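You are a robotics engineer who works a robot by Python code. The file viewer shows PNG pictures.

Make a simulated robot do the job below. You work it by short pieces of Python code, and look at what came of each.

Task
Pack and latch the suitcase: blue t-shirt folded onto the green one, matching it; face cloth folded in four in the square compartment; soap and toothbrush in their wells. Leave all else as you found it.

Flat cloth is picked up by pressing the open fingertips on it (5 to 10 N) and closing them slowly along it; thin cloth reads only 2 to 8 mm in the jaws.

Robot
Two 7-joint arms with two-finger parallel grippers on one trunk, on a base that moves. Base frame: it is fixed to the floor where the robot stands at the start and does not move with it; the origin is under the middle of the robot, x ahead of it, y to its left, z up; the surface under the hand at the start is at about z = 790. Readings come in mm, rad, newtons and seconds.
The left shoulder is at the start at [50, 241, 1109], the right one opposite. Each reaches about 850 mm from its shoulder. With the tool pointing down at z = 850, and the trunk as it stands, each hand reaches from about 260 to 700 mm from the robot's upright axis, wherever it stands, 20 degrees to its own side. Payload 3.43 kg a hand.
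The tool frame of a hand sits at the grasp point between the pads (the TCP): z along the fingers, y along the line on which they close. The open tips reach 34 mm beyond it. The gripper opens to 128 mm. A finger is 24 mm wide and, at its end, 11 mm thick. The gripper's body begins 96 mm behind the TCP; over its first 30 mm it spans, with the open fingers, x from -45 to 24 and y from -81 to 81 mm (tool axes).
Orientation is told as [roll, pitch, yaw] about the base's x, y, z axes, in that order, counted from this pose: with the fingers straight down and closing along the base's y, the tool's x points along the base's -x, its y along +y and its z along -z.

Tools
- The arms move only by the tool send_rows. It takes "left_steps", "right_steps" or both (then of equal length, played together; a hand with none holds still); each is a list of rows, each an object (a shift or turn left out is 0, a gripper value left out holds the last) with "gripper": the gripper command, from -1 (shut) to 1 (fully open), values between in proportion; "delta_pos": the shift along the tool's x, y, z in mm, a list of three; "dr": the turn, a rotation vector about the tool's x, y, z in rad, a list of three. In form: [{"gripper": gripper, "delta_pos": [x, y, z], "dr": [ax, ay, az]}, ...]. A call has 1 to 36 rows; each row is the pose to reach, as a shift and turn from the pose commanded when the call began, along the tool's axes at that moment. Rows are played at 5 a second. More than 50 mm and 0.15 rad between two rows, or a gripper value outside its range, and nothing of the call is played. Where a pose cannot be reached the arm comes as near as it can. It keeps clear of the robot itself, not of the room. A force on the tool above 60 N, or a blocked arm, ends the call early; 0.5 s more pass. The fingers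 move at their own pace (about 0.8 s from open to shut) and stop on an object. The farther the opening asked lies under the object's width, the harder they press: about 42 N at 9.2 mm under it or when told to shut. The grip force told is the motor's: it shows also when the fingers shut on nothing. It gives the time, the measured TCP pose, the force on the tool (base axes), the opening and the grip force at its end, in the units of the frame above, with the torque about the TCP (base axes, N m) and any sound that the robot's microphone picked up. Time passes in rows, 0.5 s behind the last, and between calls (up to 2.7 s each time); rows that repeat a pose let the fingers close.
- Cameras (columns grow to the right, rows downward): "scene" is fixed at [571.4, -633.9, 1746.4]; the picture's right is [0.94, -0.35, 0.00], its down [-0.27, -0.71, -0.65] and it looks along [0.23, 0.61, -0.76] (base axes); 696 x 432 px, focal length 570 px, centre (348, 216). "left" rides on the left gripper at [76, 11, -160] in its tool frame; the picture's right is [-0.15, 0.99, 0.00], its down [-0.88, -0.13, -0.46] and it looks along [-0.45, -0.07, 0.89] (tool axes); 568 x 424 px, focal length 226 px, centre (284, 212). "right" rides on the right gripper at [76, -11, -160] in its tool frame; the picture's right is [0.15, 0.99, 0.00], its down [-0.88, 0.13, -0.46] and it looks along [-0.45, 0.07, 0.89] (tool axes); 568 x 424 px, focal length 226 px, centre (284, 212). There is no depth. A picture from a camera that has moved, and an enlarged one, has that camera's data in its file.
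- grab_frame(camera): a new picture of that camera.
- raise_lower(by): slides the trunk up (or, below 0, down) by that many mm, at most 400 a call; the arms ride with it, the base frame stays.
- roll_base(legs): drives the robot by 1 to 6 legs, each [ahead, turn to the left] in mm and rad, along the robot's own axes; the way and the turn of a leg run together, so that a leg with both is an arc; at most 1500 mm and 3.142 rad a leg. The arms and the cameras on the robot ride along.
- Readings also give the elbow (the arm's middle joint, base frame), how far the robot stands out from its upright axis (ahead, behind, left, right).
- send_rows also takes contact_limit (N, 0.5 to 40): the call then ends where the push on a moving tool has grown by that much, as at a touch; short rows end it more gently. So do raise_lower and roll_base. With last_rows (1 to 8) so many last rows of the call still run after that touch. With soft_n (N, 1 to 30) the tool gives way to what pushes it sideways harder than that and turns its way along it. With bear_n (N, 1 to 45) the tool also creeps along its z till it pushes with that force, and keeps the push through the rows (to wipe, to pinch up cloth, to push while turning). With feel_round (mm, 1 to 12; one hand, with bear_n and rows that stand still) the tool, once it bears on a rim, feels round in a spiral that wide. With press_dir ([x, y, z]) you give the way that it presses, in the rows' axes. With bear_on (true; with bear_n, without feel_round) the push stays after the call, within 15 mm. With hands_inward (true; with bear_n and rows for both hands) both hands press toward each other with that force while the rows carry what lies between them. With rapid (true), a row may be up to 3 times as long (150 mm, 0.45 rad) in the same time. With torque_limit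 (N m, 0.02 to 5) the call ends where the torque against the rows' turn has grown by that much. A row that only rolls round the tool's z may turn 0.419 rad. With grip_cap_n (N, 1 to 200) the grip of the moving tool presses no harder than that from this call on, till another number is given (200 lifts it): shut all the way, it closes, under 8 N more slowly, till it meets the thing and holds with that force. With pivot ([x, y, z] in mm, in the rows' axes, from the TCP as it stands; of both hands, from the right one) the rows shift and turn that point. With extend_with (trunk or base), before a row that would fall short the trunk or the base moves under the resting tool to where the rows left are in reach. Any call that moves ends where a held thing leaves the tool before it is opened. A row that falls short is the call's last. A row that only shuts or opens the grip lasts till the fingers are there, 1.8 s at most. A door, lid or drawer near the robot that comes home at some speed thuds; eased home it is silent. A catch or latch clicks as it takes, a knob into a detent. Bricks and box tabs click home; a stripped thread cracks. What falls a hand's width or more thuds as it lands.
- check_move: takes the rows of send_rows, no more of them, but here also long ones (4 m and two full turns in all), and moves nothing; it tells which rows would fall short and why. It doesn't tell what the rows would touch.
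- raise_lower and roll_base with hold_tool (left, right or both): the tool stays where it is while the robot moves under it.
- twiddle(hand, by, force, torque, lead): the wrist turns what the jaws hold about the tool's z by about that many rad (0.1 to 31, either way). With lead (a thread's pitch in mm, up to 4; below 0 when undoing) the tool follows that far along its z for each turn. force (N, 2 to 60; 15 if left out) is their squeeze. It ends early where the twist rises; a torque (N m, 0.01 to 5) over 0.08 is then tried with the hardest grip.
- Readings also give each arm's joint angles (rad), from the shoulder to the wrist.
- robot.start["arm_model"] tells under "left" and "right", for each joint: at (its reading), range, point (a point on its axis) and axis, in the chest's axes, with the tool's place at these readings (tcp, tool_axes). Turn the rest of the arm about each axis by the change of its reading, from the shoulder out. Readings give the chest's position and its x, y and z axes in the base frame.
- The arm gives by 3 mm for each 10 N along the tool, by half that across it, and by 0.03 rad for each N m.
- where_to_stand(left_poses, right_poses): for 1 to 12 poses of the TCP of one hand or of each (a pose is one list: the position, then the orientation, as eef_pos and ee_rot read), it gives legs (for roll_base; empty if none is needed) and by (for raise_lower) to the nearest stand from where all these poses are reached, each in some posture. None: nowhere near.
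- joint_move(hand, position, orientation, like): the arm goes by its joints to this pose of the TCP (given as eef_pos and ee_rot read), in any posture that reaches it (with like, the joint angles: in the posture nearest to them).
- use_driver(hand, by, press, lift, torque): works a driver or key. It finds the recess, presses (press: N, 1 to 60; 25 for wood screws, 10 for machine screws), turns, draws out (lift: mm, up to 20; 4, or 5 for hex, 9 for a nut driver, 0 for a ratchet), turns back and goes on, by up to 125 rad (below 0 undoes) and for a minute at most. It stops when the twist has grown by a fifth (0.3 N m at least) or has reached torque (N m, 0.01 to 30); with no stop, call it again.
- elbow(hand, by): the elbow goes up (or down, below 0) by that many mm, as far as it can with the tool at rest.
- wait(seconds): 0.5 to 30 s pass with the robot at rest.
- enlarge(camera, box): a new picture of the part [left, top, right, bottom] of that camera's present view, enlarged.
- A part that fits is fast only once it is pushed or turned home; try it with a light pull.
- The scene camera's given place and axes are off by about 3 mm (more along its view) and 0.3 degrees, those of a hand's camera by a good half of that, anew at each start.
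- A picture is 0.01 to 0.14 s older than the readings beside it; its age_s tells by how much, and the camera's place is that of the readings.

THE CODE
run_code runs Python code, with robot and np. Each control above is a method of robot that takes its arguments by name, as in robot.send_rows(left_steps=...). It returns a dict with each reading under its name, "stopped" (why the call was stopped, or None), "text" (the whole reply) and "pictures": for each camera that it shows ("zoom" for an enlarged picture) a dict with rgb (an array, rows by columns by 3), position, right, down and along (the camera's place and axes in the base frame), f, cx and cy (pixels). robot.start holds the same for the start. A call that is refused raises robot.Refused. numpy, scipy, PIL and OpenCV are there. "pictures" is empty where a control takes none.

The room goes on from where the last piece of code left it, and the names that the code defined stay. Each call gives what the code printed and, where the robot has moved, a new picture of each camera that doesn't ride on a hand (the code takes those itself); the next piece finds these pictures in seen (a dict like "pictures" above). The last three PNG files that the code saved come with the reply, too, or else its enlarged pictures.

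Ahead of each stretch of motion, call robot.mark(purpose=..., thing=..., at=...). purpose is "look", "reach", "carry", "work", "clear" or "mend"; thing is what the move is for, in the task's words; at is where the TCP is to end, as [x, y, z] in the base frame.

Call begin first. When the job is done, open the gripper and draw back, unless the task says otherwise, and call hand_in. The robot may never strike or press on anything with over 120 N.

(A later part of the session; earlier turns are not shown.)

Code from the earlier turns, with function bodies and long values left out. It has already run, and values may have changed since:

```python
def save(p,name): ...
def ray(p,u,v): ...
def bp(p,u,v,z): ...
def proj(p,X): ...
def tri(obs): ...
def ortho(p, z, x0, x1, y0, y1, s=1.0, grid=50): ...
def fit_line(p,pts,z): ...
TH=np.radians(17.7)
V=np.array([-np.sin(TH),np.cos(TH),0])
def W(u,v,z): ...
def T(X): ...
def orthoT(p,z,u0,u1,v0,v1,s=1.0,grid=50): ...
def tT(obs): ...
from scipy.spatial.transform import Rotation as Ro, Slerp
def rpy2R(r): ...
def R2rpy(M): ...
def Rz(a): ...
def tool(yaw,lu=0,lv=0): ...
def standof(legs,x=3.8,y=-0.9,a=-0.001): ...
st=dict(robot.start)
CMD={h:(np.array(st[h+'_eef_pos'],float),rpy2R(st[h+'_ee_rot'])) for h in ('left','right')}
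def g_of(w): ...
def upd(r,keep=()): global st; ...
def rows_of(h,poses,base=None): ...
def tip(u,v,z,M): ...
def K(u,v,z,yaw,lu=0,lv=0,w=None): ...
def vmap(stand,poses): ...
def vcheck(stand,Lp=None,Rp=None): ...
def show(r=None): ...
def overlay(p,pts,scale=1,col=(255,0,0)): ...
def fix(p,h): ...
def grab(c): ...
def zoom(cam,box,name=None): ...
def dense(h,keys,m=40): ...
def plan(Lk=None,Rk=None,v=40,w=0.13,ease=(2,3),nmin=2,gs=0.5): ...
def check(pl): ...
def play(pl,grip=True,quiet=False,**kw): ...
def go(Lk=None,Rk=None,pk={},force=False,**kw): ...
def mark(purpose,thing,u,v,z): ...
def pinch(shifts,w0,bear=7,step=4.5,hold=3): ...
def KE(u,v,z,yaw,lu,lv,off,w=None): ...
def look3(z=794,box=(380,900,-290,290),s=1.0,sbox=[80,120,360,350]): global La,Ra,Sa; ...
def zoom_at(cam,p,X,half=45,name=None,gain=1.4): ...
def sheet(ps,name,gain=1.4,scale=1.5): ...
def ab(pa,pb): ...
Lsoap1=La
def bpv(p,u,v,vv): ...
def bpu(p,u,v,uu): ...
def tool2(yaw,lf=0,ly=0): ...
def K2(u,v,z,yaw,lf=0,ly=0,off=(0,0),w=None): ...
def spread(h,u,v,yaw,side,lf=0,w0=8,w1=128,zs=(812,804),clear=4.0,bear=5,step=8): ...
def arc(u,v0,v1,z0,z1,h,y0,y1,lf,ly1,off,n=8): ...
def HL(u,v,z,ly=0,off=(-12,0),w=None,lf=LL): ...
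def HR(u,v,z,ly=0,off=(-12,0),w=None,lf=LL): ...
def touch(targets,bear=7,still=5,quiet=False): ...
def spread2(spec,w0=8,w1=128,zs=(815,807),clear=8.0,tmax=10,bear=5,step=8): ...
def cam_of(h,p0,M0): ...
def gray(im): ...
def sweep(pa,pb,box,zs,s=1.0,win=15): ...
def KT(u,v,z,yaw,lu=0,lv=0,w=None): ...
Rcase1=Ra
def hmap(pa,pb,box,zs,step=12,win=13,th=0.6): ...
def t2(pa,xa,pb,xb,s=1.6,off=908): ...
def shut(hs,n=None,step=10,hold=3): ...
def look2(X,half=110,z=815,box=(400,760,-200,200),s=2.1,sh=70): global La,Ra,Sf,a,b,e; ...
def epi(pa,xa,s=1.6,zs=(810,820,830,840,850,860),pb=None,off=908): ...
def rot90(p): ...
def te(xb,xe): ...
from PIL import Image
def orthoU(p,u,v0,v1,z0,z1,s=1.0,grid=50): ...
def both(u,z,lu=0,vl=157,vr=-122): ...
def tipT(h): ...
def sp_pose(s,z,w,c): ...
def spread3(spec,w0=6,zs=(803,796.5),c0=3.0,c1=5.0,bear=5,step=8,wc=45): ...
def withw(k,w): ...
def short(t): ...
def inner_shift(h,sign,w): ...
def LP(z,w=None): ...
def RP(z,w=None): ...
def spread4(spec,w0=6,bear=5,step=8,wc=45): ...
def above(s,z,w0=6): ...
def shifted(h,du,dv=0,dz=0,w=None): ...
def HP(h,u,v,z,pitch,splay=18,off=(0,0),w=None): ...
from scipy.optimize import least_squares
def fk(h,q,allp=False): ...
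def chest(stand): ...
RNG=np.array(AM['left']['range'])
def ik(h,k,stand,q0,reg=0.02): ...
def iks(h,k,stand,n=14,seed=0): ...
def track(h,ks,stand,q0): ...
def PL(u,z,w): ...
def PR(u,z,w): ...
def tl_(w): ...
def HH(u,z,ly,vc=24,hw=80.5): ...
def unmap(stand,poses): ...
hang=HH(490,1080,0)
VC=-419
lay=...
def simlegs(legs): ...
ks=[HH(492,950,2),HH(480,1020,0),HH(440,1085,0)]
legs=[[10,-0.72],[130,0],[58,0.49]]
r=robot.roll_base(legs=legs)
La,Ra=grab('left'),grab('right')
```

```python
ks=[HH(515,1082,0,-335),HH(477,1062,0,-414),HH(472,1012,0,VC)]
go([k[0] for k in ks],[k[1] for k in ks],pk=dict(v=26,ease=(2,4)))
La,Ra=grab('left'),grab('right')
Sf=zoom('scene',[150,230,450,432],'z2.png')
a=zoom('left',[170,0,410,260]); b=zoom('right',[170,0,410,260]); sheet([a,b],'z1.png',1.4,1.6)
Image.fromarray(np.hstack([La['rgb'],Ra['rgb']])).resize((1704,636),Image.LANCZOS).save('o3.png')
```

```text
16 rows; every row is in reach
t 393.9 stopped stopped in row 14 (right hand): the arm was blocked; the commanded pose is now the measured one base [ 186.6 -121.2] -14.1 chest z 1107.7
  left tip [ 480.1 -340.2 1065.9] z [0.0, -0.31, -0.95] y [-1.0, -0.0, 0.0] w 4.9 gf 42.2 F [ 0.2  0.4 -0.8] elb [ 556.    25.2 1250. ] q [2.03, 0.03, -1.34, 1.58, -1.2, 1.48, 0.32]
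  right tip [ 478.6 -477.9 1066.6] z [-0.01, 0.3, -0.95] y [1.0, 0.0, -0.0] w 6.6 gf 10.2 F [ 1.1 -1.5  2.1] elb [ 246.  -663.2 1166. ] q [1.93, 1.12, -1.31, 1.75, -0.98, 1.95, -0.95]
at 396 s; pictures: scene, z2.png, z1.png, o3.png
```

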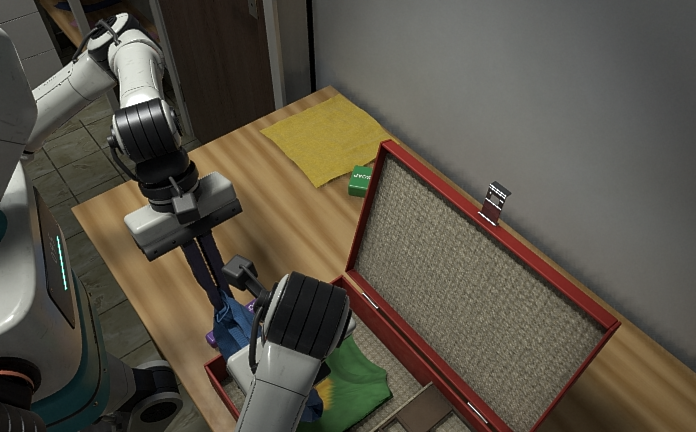

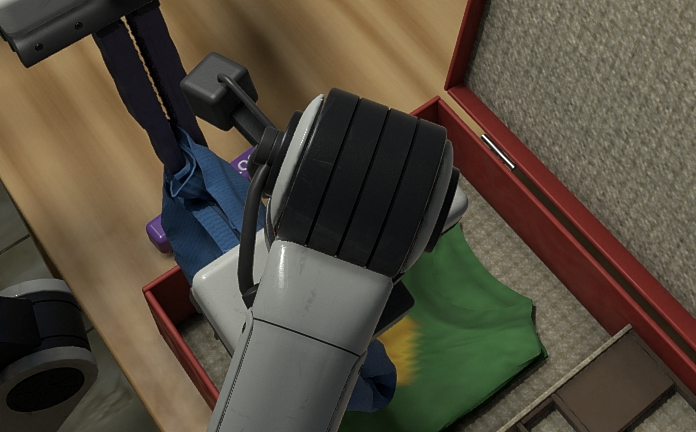

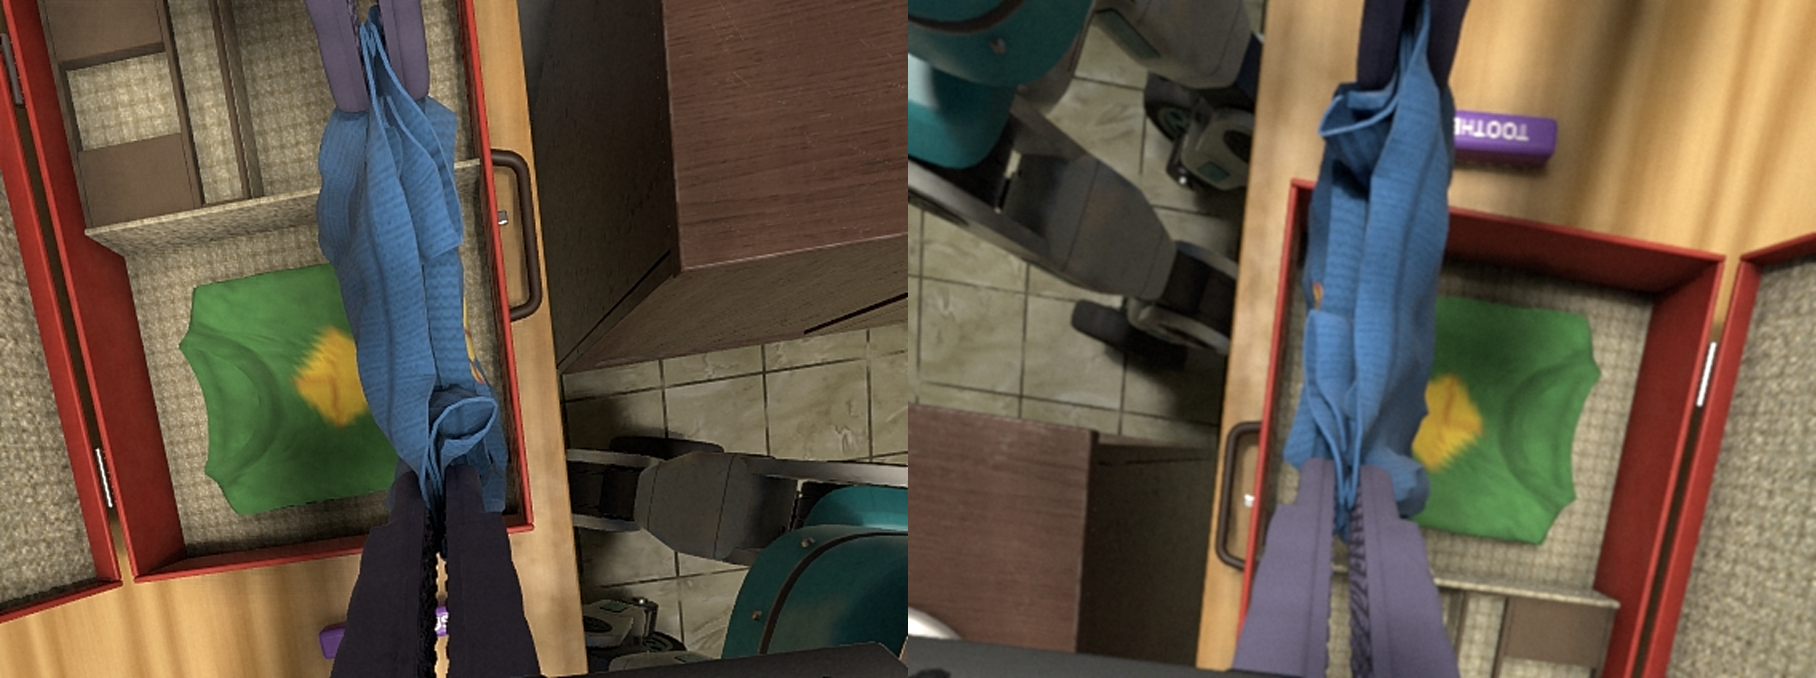

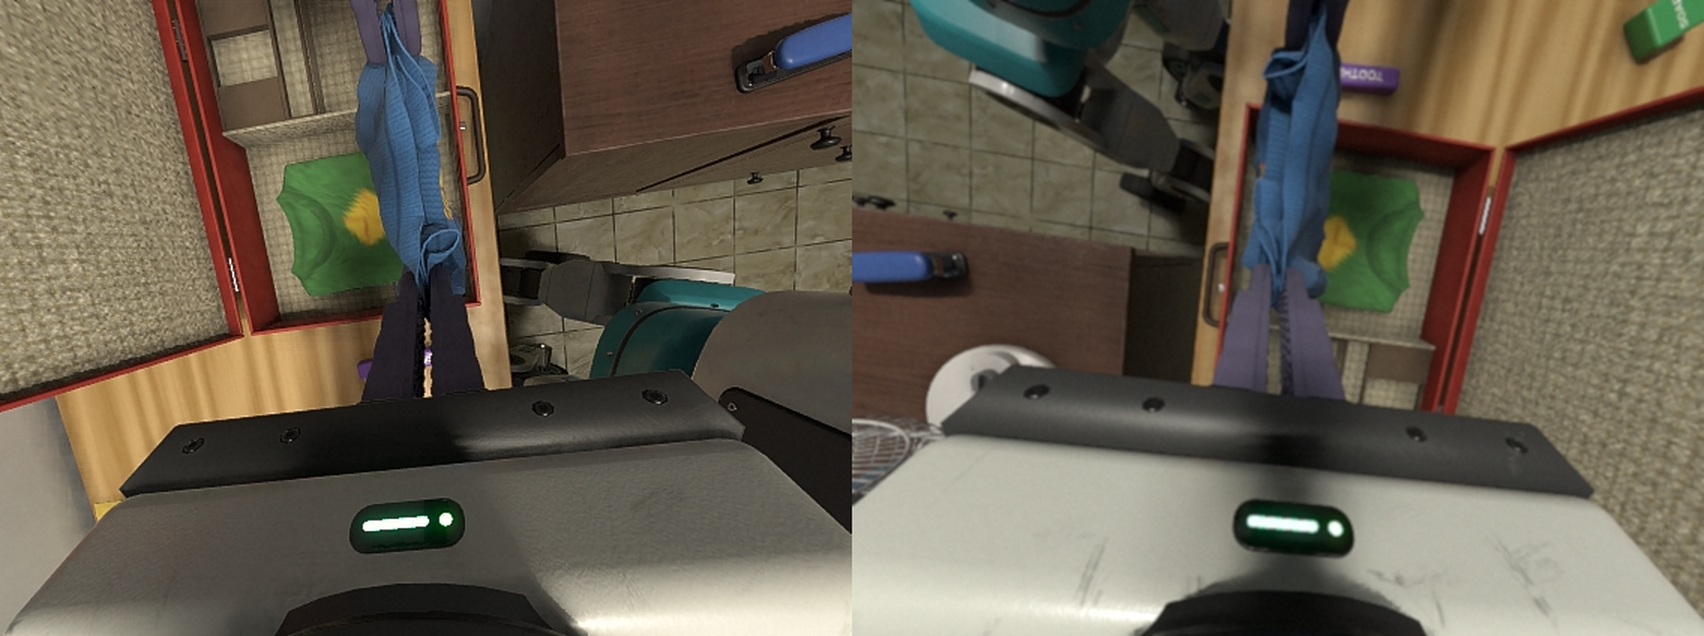

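```python
print(st['text'])
Ra=grab('right'); La=grab('left')
a=zoom('right',[0,150,200,330]); sheet([a],'z1.png',1.5,2)
print('fan base far edge',T(bp(Ra,92,230,755)),'left edge',T(bp(Ra,50,265,755)),'right',T(bp(Ra,135,245,755)))
print('stapler',T(bp(Ra,72,177,745)),T(bp(La,492,50,745)))
print('cabinet corner',T(bp(Ra,186,167,740)),T(bp(La,377,104,740)))
for n in ('left','right'):
    Image.fromarray(robot.start['pictures'][n]['rgb']).save(n+'_s.png')
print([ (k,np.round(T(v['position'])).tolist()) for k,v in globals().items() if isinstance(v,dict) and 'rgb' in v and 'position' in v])
```

```text
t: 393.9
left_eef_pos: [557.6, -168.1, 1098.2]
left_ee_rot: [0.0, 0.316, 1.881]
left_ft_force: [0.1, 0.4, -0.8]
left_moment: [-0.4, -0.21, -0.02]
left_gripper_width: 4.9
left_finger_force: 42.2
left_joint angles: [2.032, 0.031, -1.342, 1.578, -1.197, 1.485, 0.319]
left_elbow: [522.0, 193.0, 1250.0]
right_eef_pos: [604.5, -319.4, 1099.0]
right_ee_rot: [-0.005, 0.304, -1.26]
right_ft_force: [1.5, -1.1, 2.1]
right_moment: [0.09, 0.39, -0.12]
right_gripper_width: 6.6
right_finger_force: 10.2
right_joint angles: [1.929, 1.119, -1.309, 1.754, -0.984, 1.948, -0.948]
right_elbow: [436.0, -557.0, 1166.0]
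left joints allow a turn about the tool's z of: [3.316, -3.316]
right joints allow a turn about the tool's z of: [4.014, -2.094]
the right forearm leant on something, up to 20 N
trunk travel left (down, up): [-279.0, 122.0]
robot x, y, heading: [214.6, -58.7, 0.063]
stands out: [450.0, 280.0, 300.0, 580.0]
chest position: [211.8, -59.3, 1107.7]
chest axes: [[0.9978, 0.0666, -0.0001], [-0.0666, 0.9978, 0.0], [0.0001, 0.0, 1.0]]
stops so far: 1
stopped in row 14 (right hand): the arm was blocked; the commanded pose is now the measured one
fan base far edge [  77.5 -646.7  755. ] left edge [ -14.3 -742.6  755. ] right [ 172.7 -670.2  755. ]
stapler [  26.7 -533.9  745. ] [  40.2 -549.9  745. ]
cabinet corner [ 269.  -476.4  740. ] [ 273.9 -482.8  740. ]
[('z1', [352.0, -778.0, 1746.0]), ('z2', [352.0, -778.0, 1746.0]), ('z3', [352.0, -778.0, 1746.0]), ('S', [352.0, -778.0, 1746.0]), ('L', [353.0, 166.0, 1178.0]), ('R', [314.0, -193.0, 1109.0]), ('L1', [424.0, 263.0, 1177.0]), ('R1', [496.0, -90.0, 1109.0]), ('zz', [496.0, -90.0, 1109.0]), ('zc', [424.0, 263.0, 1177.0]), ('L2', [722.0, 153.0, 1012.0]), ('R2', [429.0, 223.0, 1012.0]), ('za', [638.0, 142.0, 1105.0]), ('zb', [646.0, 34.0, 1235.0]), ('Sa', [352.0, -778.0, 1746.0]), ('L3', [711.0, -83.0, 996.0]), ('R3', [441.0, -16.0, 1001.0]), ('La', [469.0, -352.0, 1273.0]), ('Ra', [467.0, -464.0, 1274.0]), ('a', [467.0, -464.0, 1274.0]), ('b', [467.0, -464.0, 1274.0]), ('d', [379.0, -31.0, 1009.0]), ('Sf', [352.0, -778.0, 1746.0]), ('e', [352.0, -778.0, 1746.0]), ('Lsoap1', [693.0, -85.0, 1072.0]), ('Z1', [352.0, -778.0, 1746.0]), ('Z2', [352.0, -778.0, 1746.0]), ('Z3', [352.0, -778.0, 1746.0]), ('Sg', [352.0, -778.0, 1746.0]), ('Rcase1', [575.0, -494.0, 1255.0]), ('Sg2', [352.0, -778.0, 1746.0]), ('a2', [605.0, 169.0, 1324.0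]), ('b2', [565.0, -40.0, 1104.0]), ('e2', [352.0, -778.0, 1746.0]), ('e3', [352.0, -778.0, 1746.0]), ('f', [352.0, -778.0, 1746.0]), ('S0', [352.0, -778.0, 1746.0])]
at 397 s; pictures: z1.png, left_s.png, right_s.png
```

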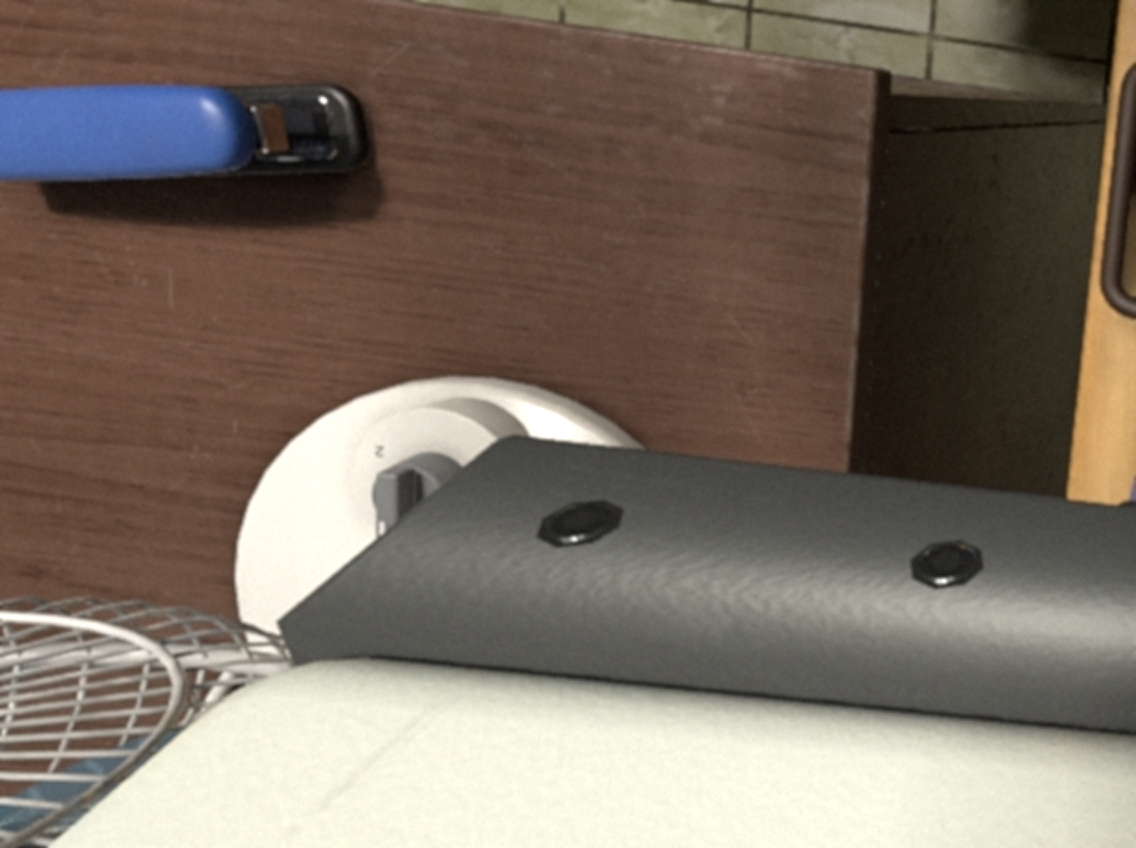

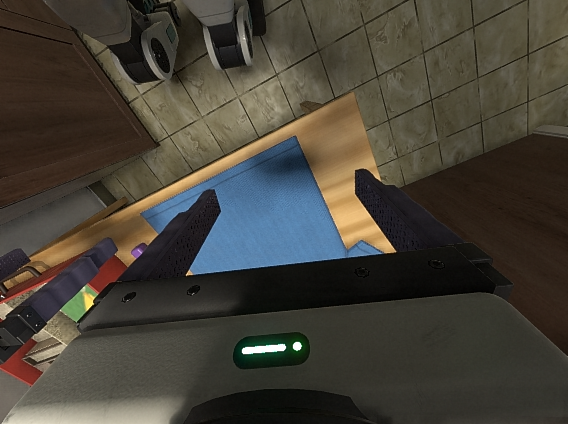

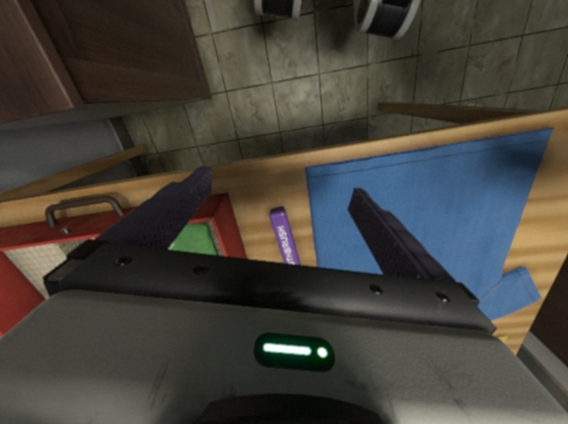

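```python
cands={k:globals()[k] for k in ('L','R','L1','R1','L2','R2','L3','R3','Lsoap1','Rcase1','a2','b2','za','zb')}
for k,p in cands.items():
    out=[]
    for X in ((85,-745,760),(85,-745,1050)):
        Q=W(*X); dep=(Q-p['position'])@p['along']; uv=proj(p,Q); out.append((round(dep),np.round(uv).tolist()))
    print(k,out)
sheet([Rcase1,Lsoap1],'z1.png',1.3,1.5)
```

```text
L [(443, [-194.0, 185.0]), (184, [-865.0, 307.0])]
R [(248, [-246.0, -43.0]), (-10, [13350.0, 3538.0])]
L1 [(282, [-550.0, -83.0]), (24, [-9646.0, -2044.0])]
R1 [(80, [-1369.0, -1508.0]), (-178, [1024.0, 815.0])]
L2 [(-221, [-227.0, 1219.0]), (-480, [50.0, 615.0])]
R2 [(637, [111.0, 457.0]), (379, [-6.0, 702.0])]
L3 [(-167, [-441.0, 1228.0]), (-424, [9.0, 542.0])]
R3 [(-20, [5281.0, -7688.0]), (-296, [605.0, -269.0])]
Lsoap1 [(-116, [-745.0, 1725.0]), (-372, [-18.0, 605.0])]
Rcase1 [(194, [1049.0, -110.0]), (-55, [-2032.0, 891.0])]
a2 [(1014, [420.0, 516.0]), (774, [804.0, 641.0])]
b2 [(128, [4863.0, 5323.0]), (-128, [-4578.0, -3734.0])]
za [(2, [141693.0, -331365.0]), (-272, [-458.0, 2290.0])]
zb [(744, [-107.0, 630.0]), (488, [-291.0, 924.0])]
at 397 s; pictures: z1.png
```

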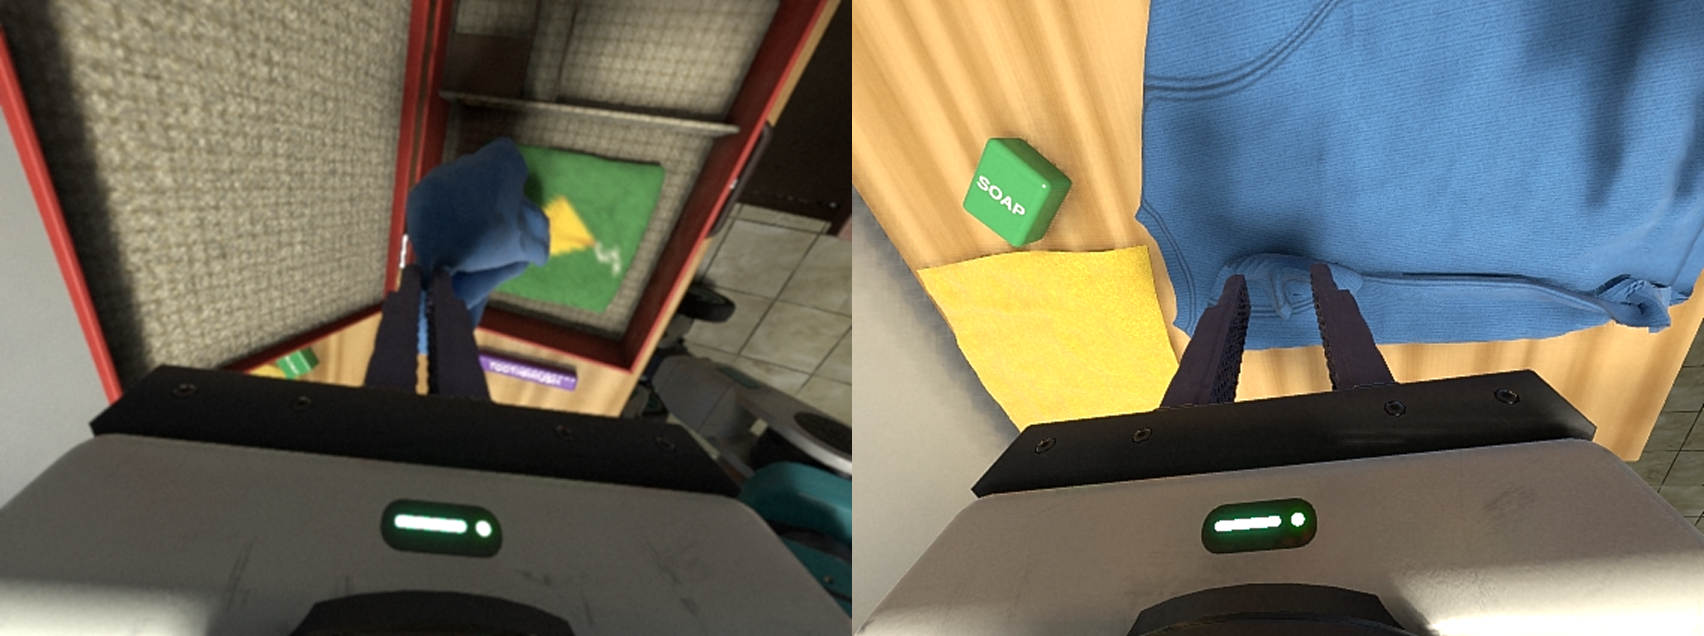

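```python
old=np.array(Image.open('hands.png'))[:,:568,:3]
k=K2(679.1,-10.2,1225.6,180,0,-41.8)
# camera pose from the present left camera's offset in its tool frame
p,M=np.array(st['left_eef_pos']),rpy2R(st['left_ee_rot'])
oldp=dict(La); oldp['rgb']=old; oldp['position']=k[0]+k[1]@(M.T@(La['position']-p))
for ax in ('right','down','along'): oldp[ax]=k[1]@(M.T@La[ax])
i0=orthoT(oldp,748,-100,400,-900,-420,1.6); i1=orthoT(Ra,748,-100,400,-900,-420,1.6)
Image.fromarray(np.clip(np.hstack([i0,i1])*1.5,0,255).astype(np.uint8)).save('o2.png')
```

```text
at 397 s; pictures: o2.png
```

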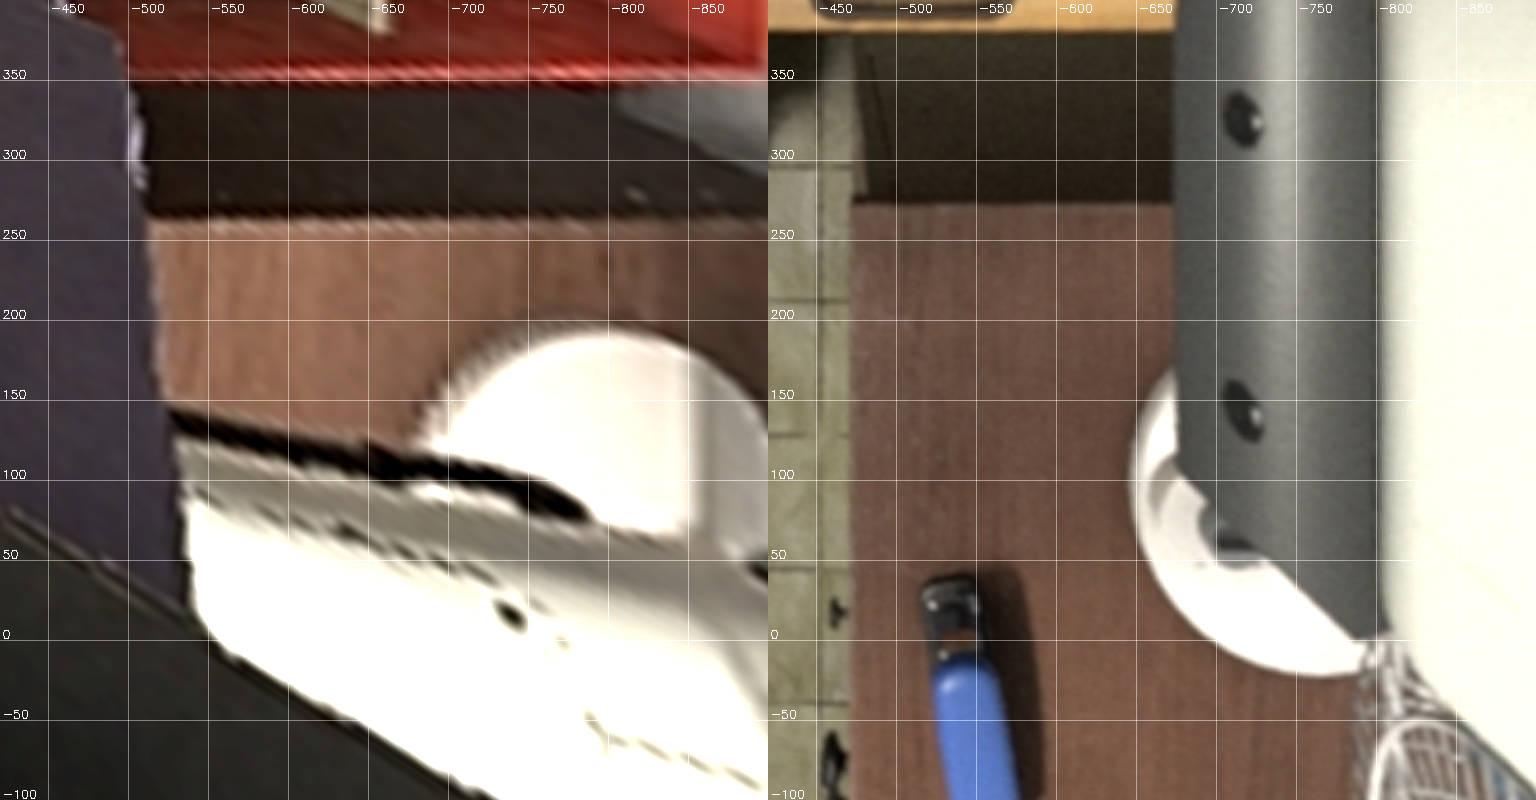

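```python
def ik_el(h,k,stand,q0,target,wt=0.3):
    c,C=chest(stand); pt=C.T@(k[0]-c); Mt=C.T@k[1]; et=C.T@(W(*target)-c)
    def f(q):
        p,M,pts=fk(h,q,True); return np.r_[(p-pt)/10,10*Ro.from_matrix(Mt.T@M).as_rotvec(),wt*(pts[3]-et)/1000]
    r=least_squares(f,np.clip(q0,RNG[:,0]+0.031,RNG[:,1]-0.031),bounds=(RNG[:,0]+0.03,RNG[:,1]-0.03)); e=f(r.x)
    return np.round(r.x,2).tolist(),np.round(T(c+C@fk(h,r.x,True)[2][3])).tolist(),round(np.linalg.norm(e[:3])*10,1)
stand=(186.5,-121.2,-14.1,1107.7); q0=np.array(st['right_joint angles'])
for nm,k in (('now',CMD['right']),('touch',HH(472,985,0,VC)[1]),('mid',HH(570,925,-5,VC)[1]),('end',HH(635,828,-12,VC)[1])):
    for tg in ((250,-700,1150),(250,-600,1280),(280,-520,1400)):
        print(nm,ik_el('right',k,stand,q0,tg))
```

```text
now ([1.85, 1.11, -1.21, 1.76, -1.0, 1.98, -0.92], [253.0, -664.0, 1158.0], np.float64(0.0))
now ([2.8, 0.96, -2.47, 1.76, -0.67, 1.6, -1.27], [191.0, -626.0, 1279.0], np.float64(0.0))
now ([2.84, 0.93, -2.54, 1.76, -0.64, 1.58, -1.3], [188.0, -620.0, 1288.0], np.float64(0.0))
touch ([1.75, 1.26, -1.32, 1.91, -1.08, 1.79, -1.03], [212.0, -675.0, 1132.0], np.float64(0.0))
touch ([2.74, 1.11, -2.54, 1.91, -0.82, 1.47, -1.26], [181.0, -650.0, 1237.0], np.float64(0.0))
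touch ([2.74, 1.11, -2.54, 1.91, -0.82, 1.47, -1.26], [181.0, -650.0, 1237.0], np.float64(0.0))
mid ([1.81, 0.95, -1.67, 1.52, -1.11, 1.65, -1.23], [303.0, -647.0, 1152.0], np.float64(0.0))
mid ([2.34, 0.73, -2.54, 1.52, -0.64, 1.32, -1.5], [304.0, -605.0, 1262.0], np.float64(0.0))
mid ([2.34, 0.73, -2.54, 1.52, -0.64, 1.32, -1.5], [304.0, -605.0, 1262.0], np.float64(0.0))
end ([1.63, 0.62, -1.78, 1.01, -1.1, 1.62, -1.48], [392.0, -590.0, 1118.0], np.float64(0.0))
end ([1.9, 0.48, -2.44, 1.01, -0.58, 1.41, -1.67], [407.0, -560.0, 1185.0], np.float64(0.0))
end ([1.93, 0.44, -2.54, 1.01, -0.49, 1.38, -1.71], [411.0, -552.0, 1193.0], np.float64(0.0))
at 397 s; pictures: none, as the robot has not moved
```

```python
def HH2(u,z,ly,vc=VC,hw=80.5,ll=18,lr=18): return HL(u+1,vc+hw,z,ly,lf=ll),HR(u-1,vc-hw,z,ly,lf=lr)
for hd in (-6,-2,2):
    stand=(186.5,-121.2,hd,1107.7)
    ks=[HH2(480,1062,0),HH2(474,985,-10,lr=14),HH2(570,925,-8,lr=14),HH2(635,828,-12,lr=14),HH2(660,815,-8,lr=14),HH2(485,815,-5,lr=14)]
    print(hd,short(vcheck(stand[:3],[k[0] for k in ks],[k[1] for k in ks])))
    for k in ks: print('   ',ik_el('right',k[1],stand,q0,(300,-720,1150))[1:],ik_el('right',k[1],stand,q0,(280,-520,1400))[1:])
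```

```text
-6 OK
    ([251.0, -671.0, 1154.0], np.float64(0.0)) ([216.0, -661.0, 1207.0], np.float64(0.0))
    ([267.0, -671.0, 1135.0], np.float64(0.0)) ([240.0, -657.0, 1214.0], np.float64(0.0))
    ([325.0, -652.0, 1149.0], np.float64(0.0)) ([320.0, -625.0, 1242.0], np.float64(0.0))
    ([398.0, -614.0, 1125.0], np.float64(0.0)) ([416.0, -578.0, 1207.0], np.float64(0.0))
    ([404.0, -609.0, 1121.0], np.float64(0.0)) ([423.0, -574.0, 1200.0], np.float64(0.0))
    ([240.0, -673.0, 1146.0], np.float64(0.0)) ([240.0, -673.0, 1146.0], np.float64(0.0))
-2 left hand would fall short: row 4, 5 (row 4: the arm would meet the robot's body; short by 28.0 mm and 0.017 rad; another posture of the arm reaches the last pose; with extend_with the robot looks for a place from which the rows a
    ([251.0, -670.0, 1154.0], np.float64(0.0)) ([243.0, -669.0, 1164.0], np.float64(0.0))
    ([267.0, -671.0, 1134.0], np.float64(0.0)) ([252.0, -667.0, 1172.0], np.float64(0.0))
    ([327.0, -656.0, 1149.0], np.float64(0.0)) ([320.0, -639.0, 1218.0], np.float64(0.0))
    ([400.0, -622.0, 1126.0], np.float64(0.0)) ([416.0, -592.0, 1203.0], np.float64(0.0))
    ([407.0, -618.0, 1122.0], np.float64(0.0)) ([424.0, -588.0, 1198.0], np.float64(0.0))
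    ([241.0, -671.0, 1154.0], np.float64(0.0)) ([341.0, -550.0, 1329.0], np.float64(0.0))
2 left hand would fall short: row 1, 3, 4, 5, 6 (row 1: the arm would meet the robot's body; short by 9.0 mm and 0.017 rad; another posture of the arm reaches the last pose; with extend_with the robot looks for a place from which th
    ([249.0, -668.0, 1154.0], np.float64(0.0)) ([181.0, -545.0, 1349.0], np.float64(0.0))
    ([267.0, -669.0, 1132.0], np.float64(0.0)) ([241.0, -543.0, 1359.0], np.float64(0.0))
    ([327.0, -657.0, 1149.0], np.float64(0.0)) ([322.0, -651.0, 1187.0], np.float64(0.0))
    ([402.0, -628.0, 1127.0], np.float64(0.0)) ([414.0, -606.0, 1194.0], np.float64(0.0))
    ([408.0, -624.0, 1123.0], np.float64(0.0)) ([423.0, -601.0, 1191.0], np.float64(0.0))
    ([240.0, -667.0, 1155.0], np.float64(0.0)) ([350.0, -545.0, 1335.0], np.float64(0.0))
at 397 s; pictures: scene
```

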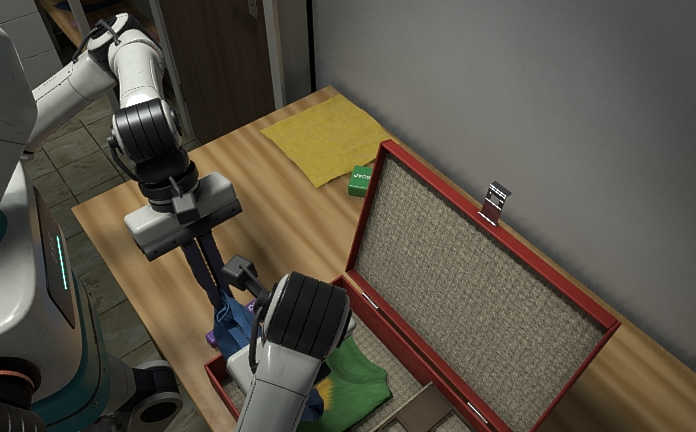

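```python
stand=(186.5,-121.2,-14.1,1107.7)
def H3(u,z,ly,**k): return HH2(u,z,ly,lr=12,**k)
ks=[H3(492,1060,-28),H3(488,990,-28),H3(545,955,-22),H3(600,897,-16),H3(635,828,-12)]
for k in ks: print(ik_el('right',k[1],stand,q0,(300,-720,1150))[1:])
print(short(vcheck(None,[k[0] for k in ks],[k[1] for k in ks])))
mark('mend','blue t-shirt',492,-419,1060)
go([ks[0][0]],[ks[0][1]],pk=dict(v=20,w=0.08))
print([l for l in st['text'].split('\n') if 'lean' in l])
La,Ra=grab('left'),grab('right')
Sf=zoom('scene',[150,230,450,432],'z2.png')
a=zoom('left',[130,0,430,280]); b=zoom('right',[130,0,430,280]); sheet([a,b],'z1.png',1.4,1.6)
```

```text
([319.0, -569.0, 1296.0], np.float64(0.0))
([324.0, -619.0, 1214.0], np.float64(0.0))
([356.0, -614.0, 1166.0], np.float64(0.0))
([379.0, -600.0, 1143.0], np.float64(0.0))
([395.0, -588.0, 1122.0], np.float64(0.0))
OK
9 rows; every row is in reach
t 399.3 stopped None base [ 186.7 -121.2] -14.1 chest z 1108.0
  left tip [ 492.8 -350.2 1063.8] z [-0.47, -0.27, -0.84] y [-0.88, 0.14, 0.45] w 4.9 gf 41.9 F [0.1 0.6 1.4] elb [ 573.4    0.7 1185. ] q [1.8, -0.04, -1.27, 1.15, -0.96, 1.65, -0.05]
  right tip [ 491.7 -487.4 1063.2] z [-0.46, 0.18, -0.87] y [0.89, 0.1, -0.45] w 6.6 gf 9.4 F [-0.4  0.2  1.8] elb [ 319.2 -578.4 1284. ] q [2.37, 0.63, -2.3, 1.3, -0.63, 2.01, -1.36]
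['the right forearm leant on something, up to 4 N']
at 400 s; pictures: scene, z2.png, z1.png
```

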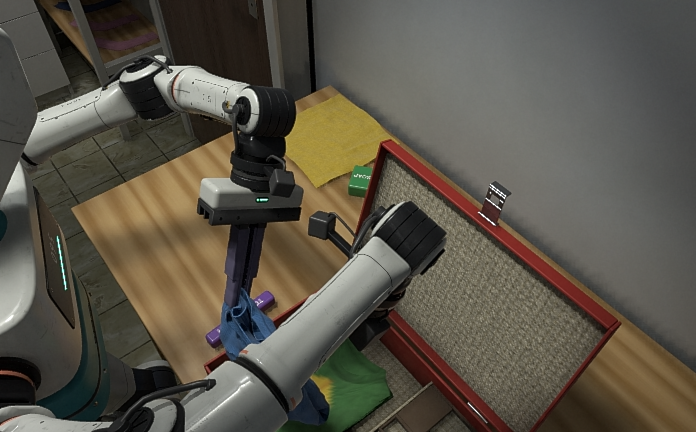

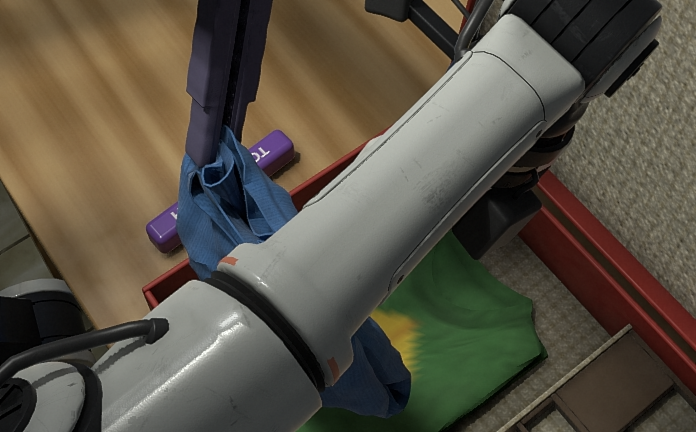

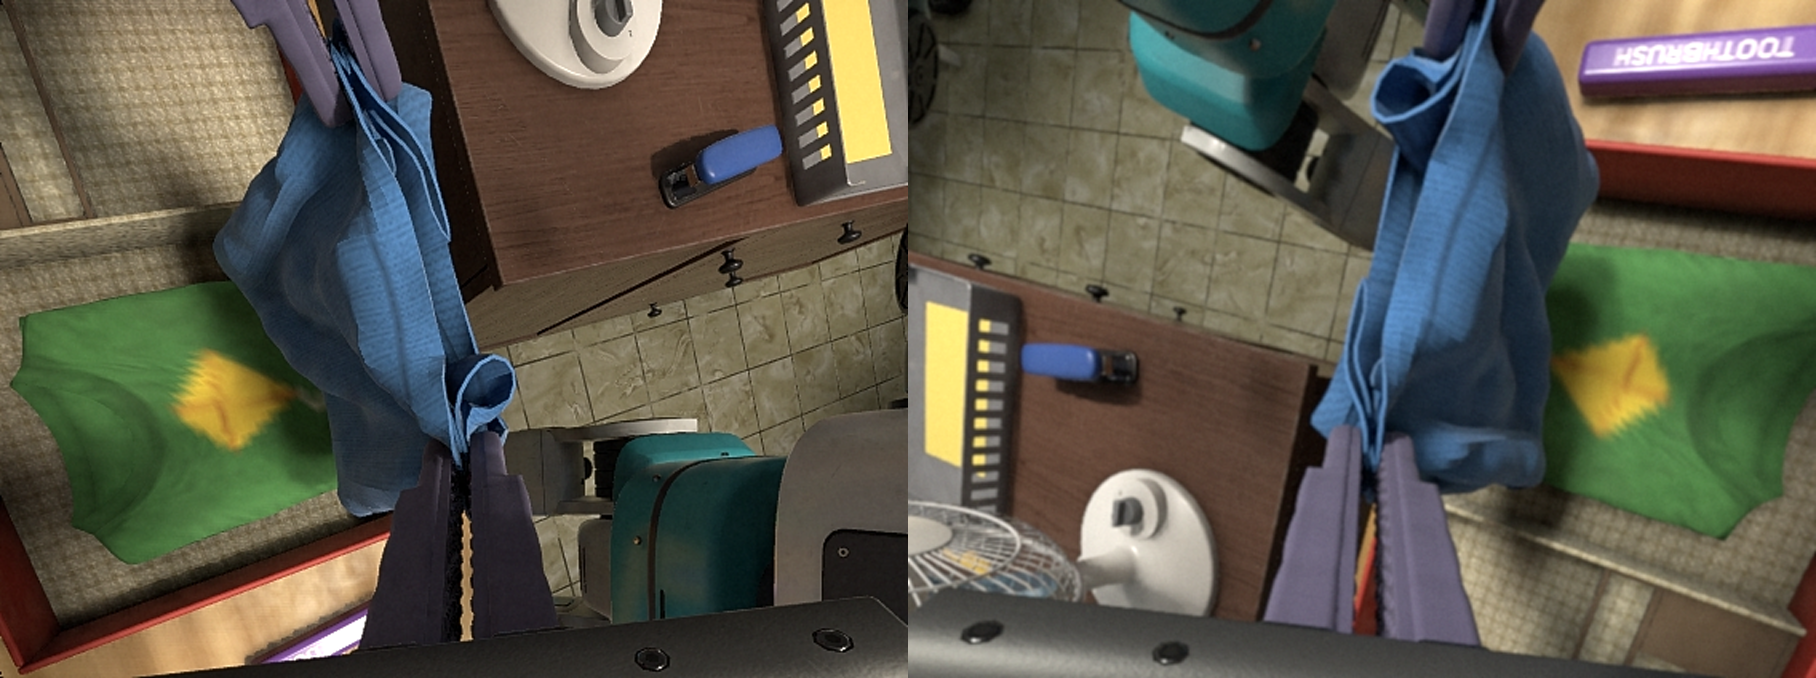

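```python
Image.fromarray(np.hstack([La['rgb'],Ra['rgb']])).resize((1704,636),Image.LANCZOS).save('o3.png')
s=1.6
print('knob',tT([(a,614/s,12/s),(b,(1124-908)/s,513/s)]))
print('stapler nose',tT([(a,682/s,182/s),(b,(1120-908)/s,366/s)]))
print('cab corner',tT([(a,492/s,288/s),(b,(1318-908)/s,366/s)]))
Image.fromarray(np.clip(np.hstack([orthoT(p,785,-100,400,-900,-420,1.3) for p in (oldp,La,Ra)])*1.3,0,255).astype(np.uint8)).save('o2.png')
c=zoom('right',[0,170,260,330]); sheet([c],'z1.png',1.4,2)
```

```text
knob (array([ 141.9, -667.4,  842.4]), [array([ 2.2, -1.6]), array([2. , 0.1])])
stapler nose (array([  95. , -523.1,  831.7]), [array([ 0.3, -0.1]), array([0.3, 0.1])])
cab corner (array([ 306.4, -470.7,  797.1]), [array([ 1.9, -0.8]), array([1.9, 0.4])])
at 400 s; pictures: o3.png, o2.png, z1.png
```

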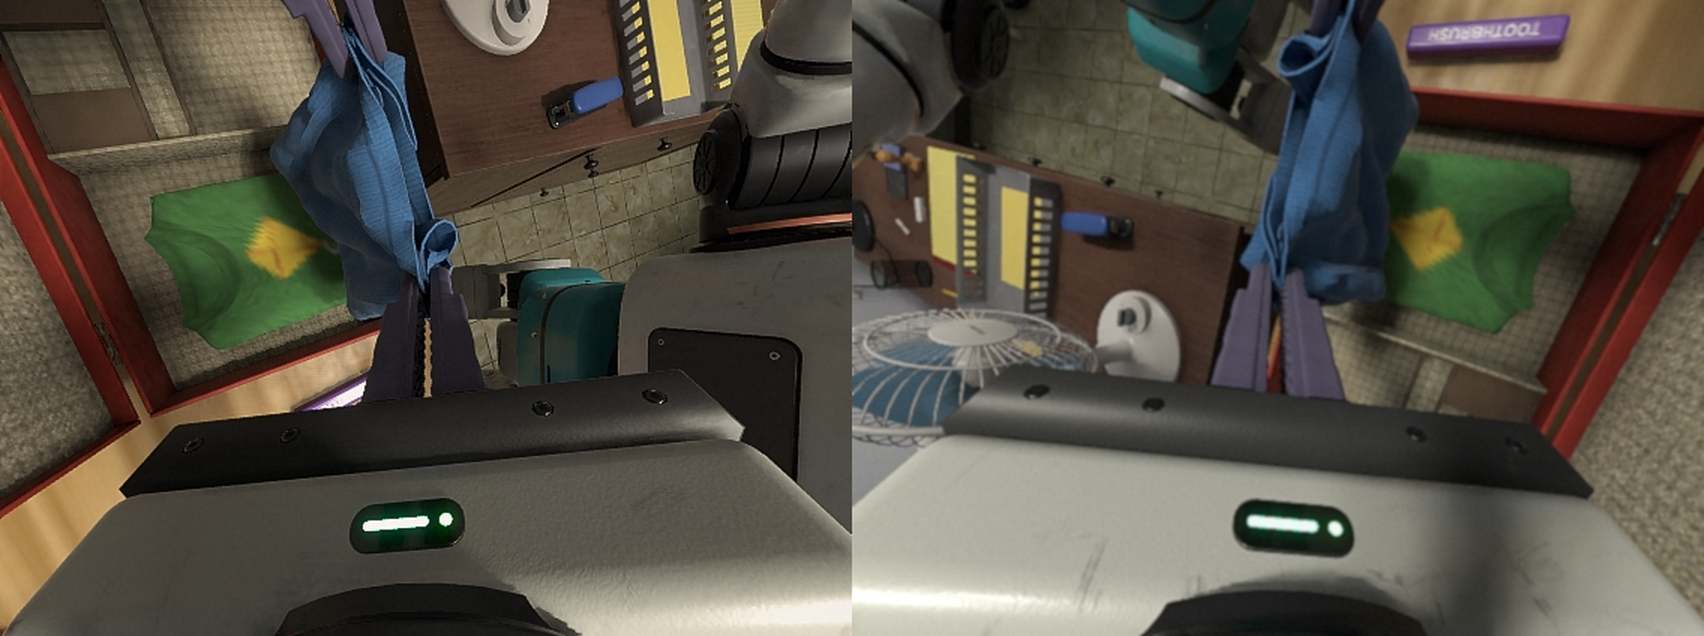

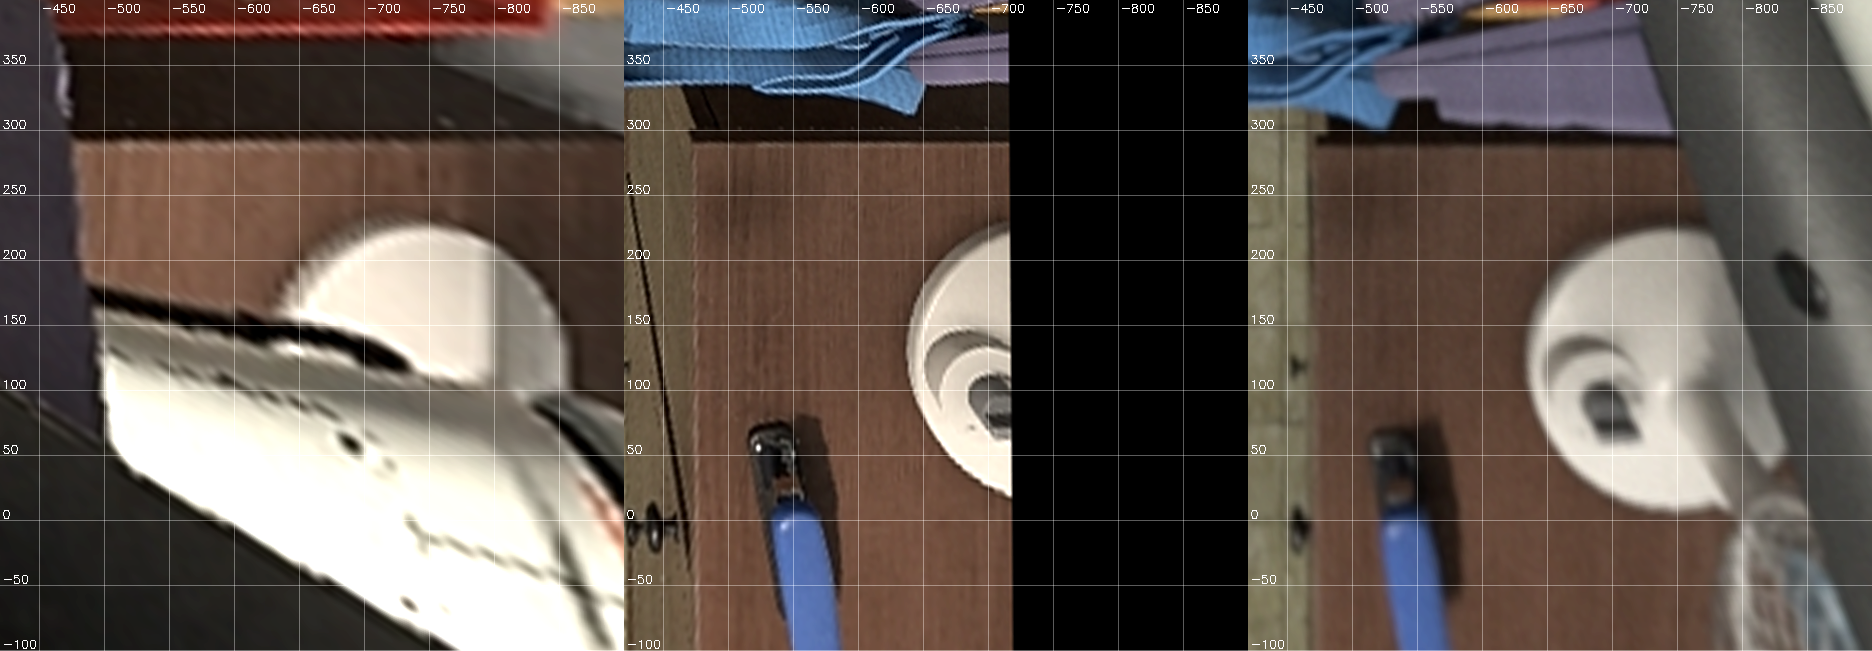

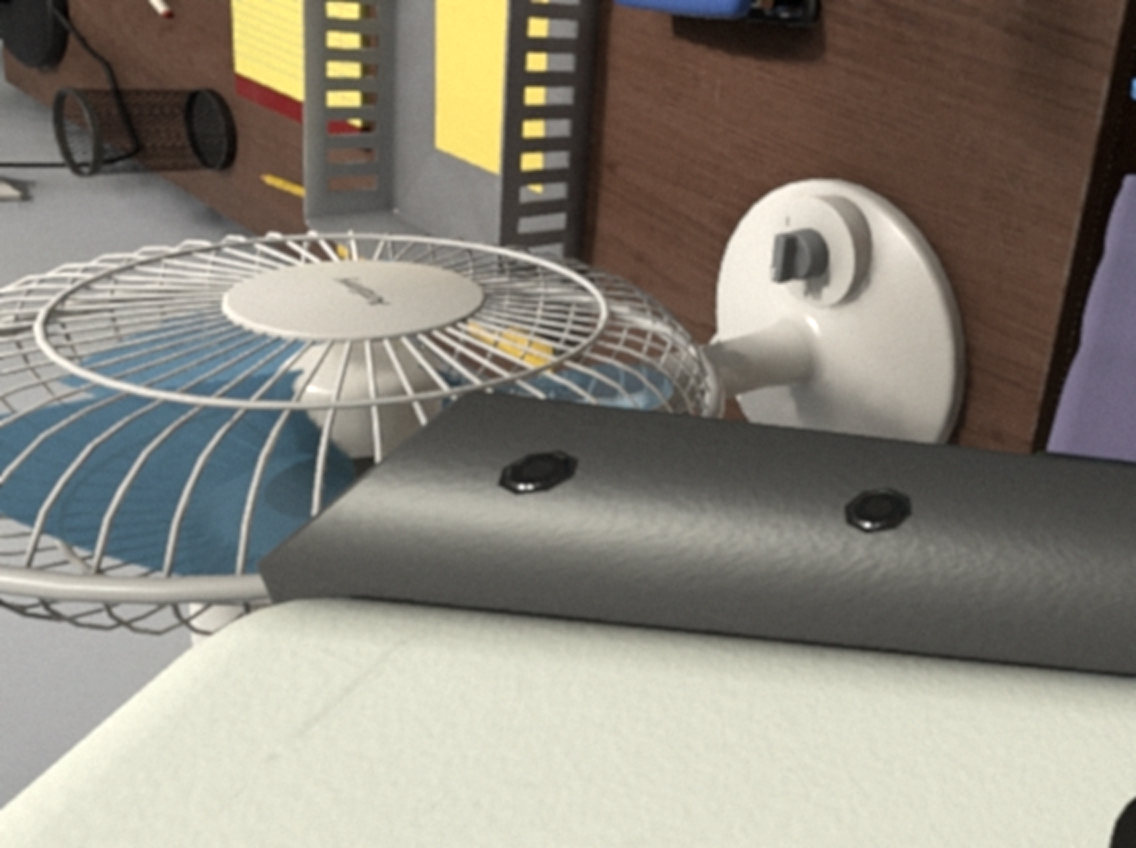

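```python
hub=bpu(c,352/2,300/2,120); print('hub',hub)
def bpv_(p,x,y,vv):
    d=ray(p,x,y); t=(vv-p['position']@V)/(d@V); return T(p['position']+t*d)
for x,y in ((38,325),(605,310),(330,405),(340,236)): print('inner ring',bpv_(c,x/2,y/2,hub[1]-5))
for x,y in ((718,400),(130,592),(5,575)): print('rim',[bpv_(c,x/2,y/2,hub[1]-dv) for dv in (50,70)])
s=1.6
print('fold R corner',tT([(a,215/s,243/s),(b,(1540-908)/s,470/s)]))
print('fold L corner',tT([(a,345/s,508/s),(b,(1597-908)/s,175/s)]))
Sf2=Sf; print('R corner w scene',tT([(a,215/s,243/s),(Sf,408,400)]))
```

```text
hub [ 120.  -661.6 1045.8]
inner ring [  90.8 -666.6 1121.8]
inner ring [ 161.5 -666.6  969.2]
inner ring [ 191.1 -666.6 1084.4]
inner ring [  38.1 -666.6 1013. ]
rim [array([ 193.5, -711.6,  930.3]), array([ 164.6, -731.6,  905.7])]
rim [array([ 198.1, -711.6, 1137.2]), array([ 169.5, -731.6, 1128.4])]
rim [array([ 169.5, -711.6, 1154.2]), array([ 138.8, -731.6, 1146.7])]
fold R corner (array([ 540.8, -485.2,  946.1]), [array([ 2.4, -0.5]), array([2.1, 0.6])])
fold L corner (array([ 518. , -335.7,  927. ]), [array([ 1.9, -0.6]), array([2.4, 0.4])])
R corner w scene (array([ 535.4, -501.1,  900.4]), [array([3.3, 0.9]), array([ 3.9, -1.1])])
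at 400 s; pictures: none, as the robot has not moved
```

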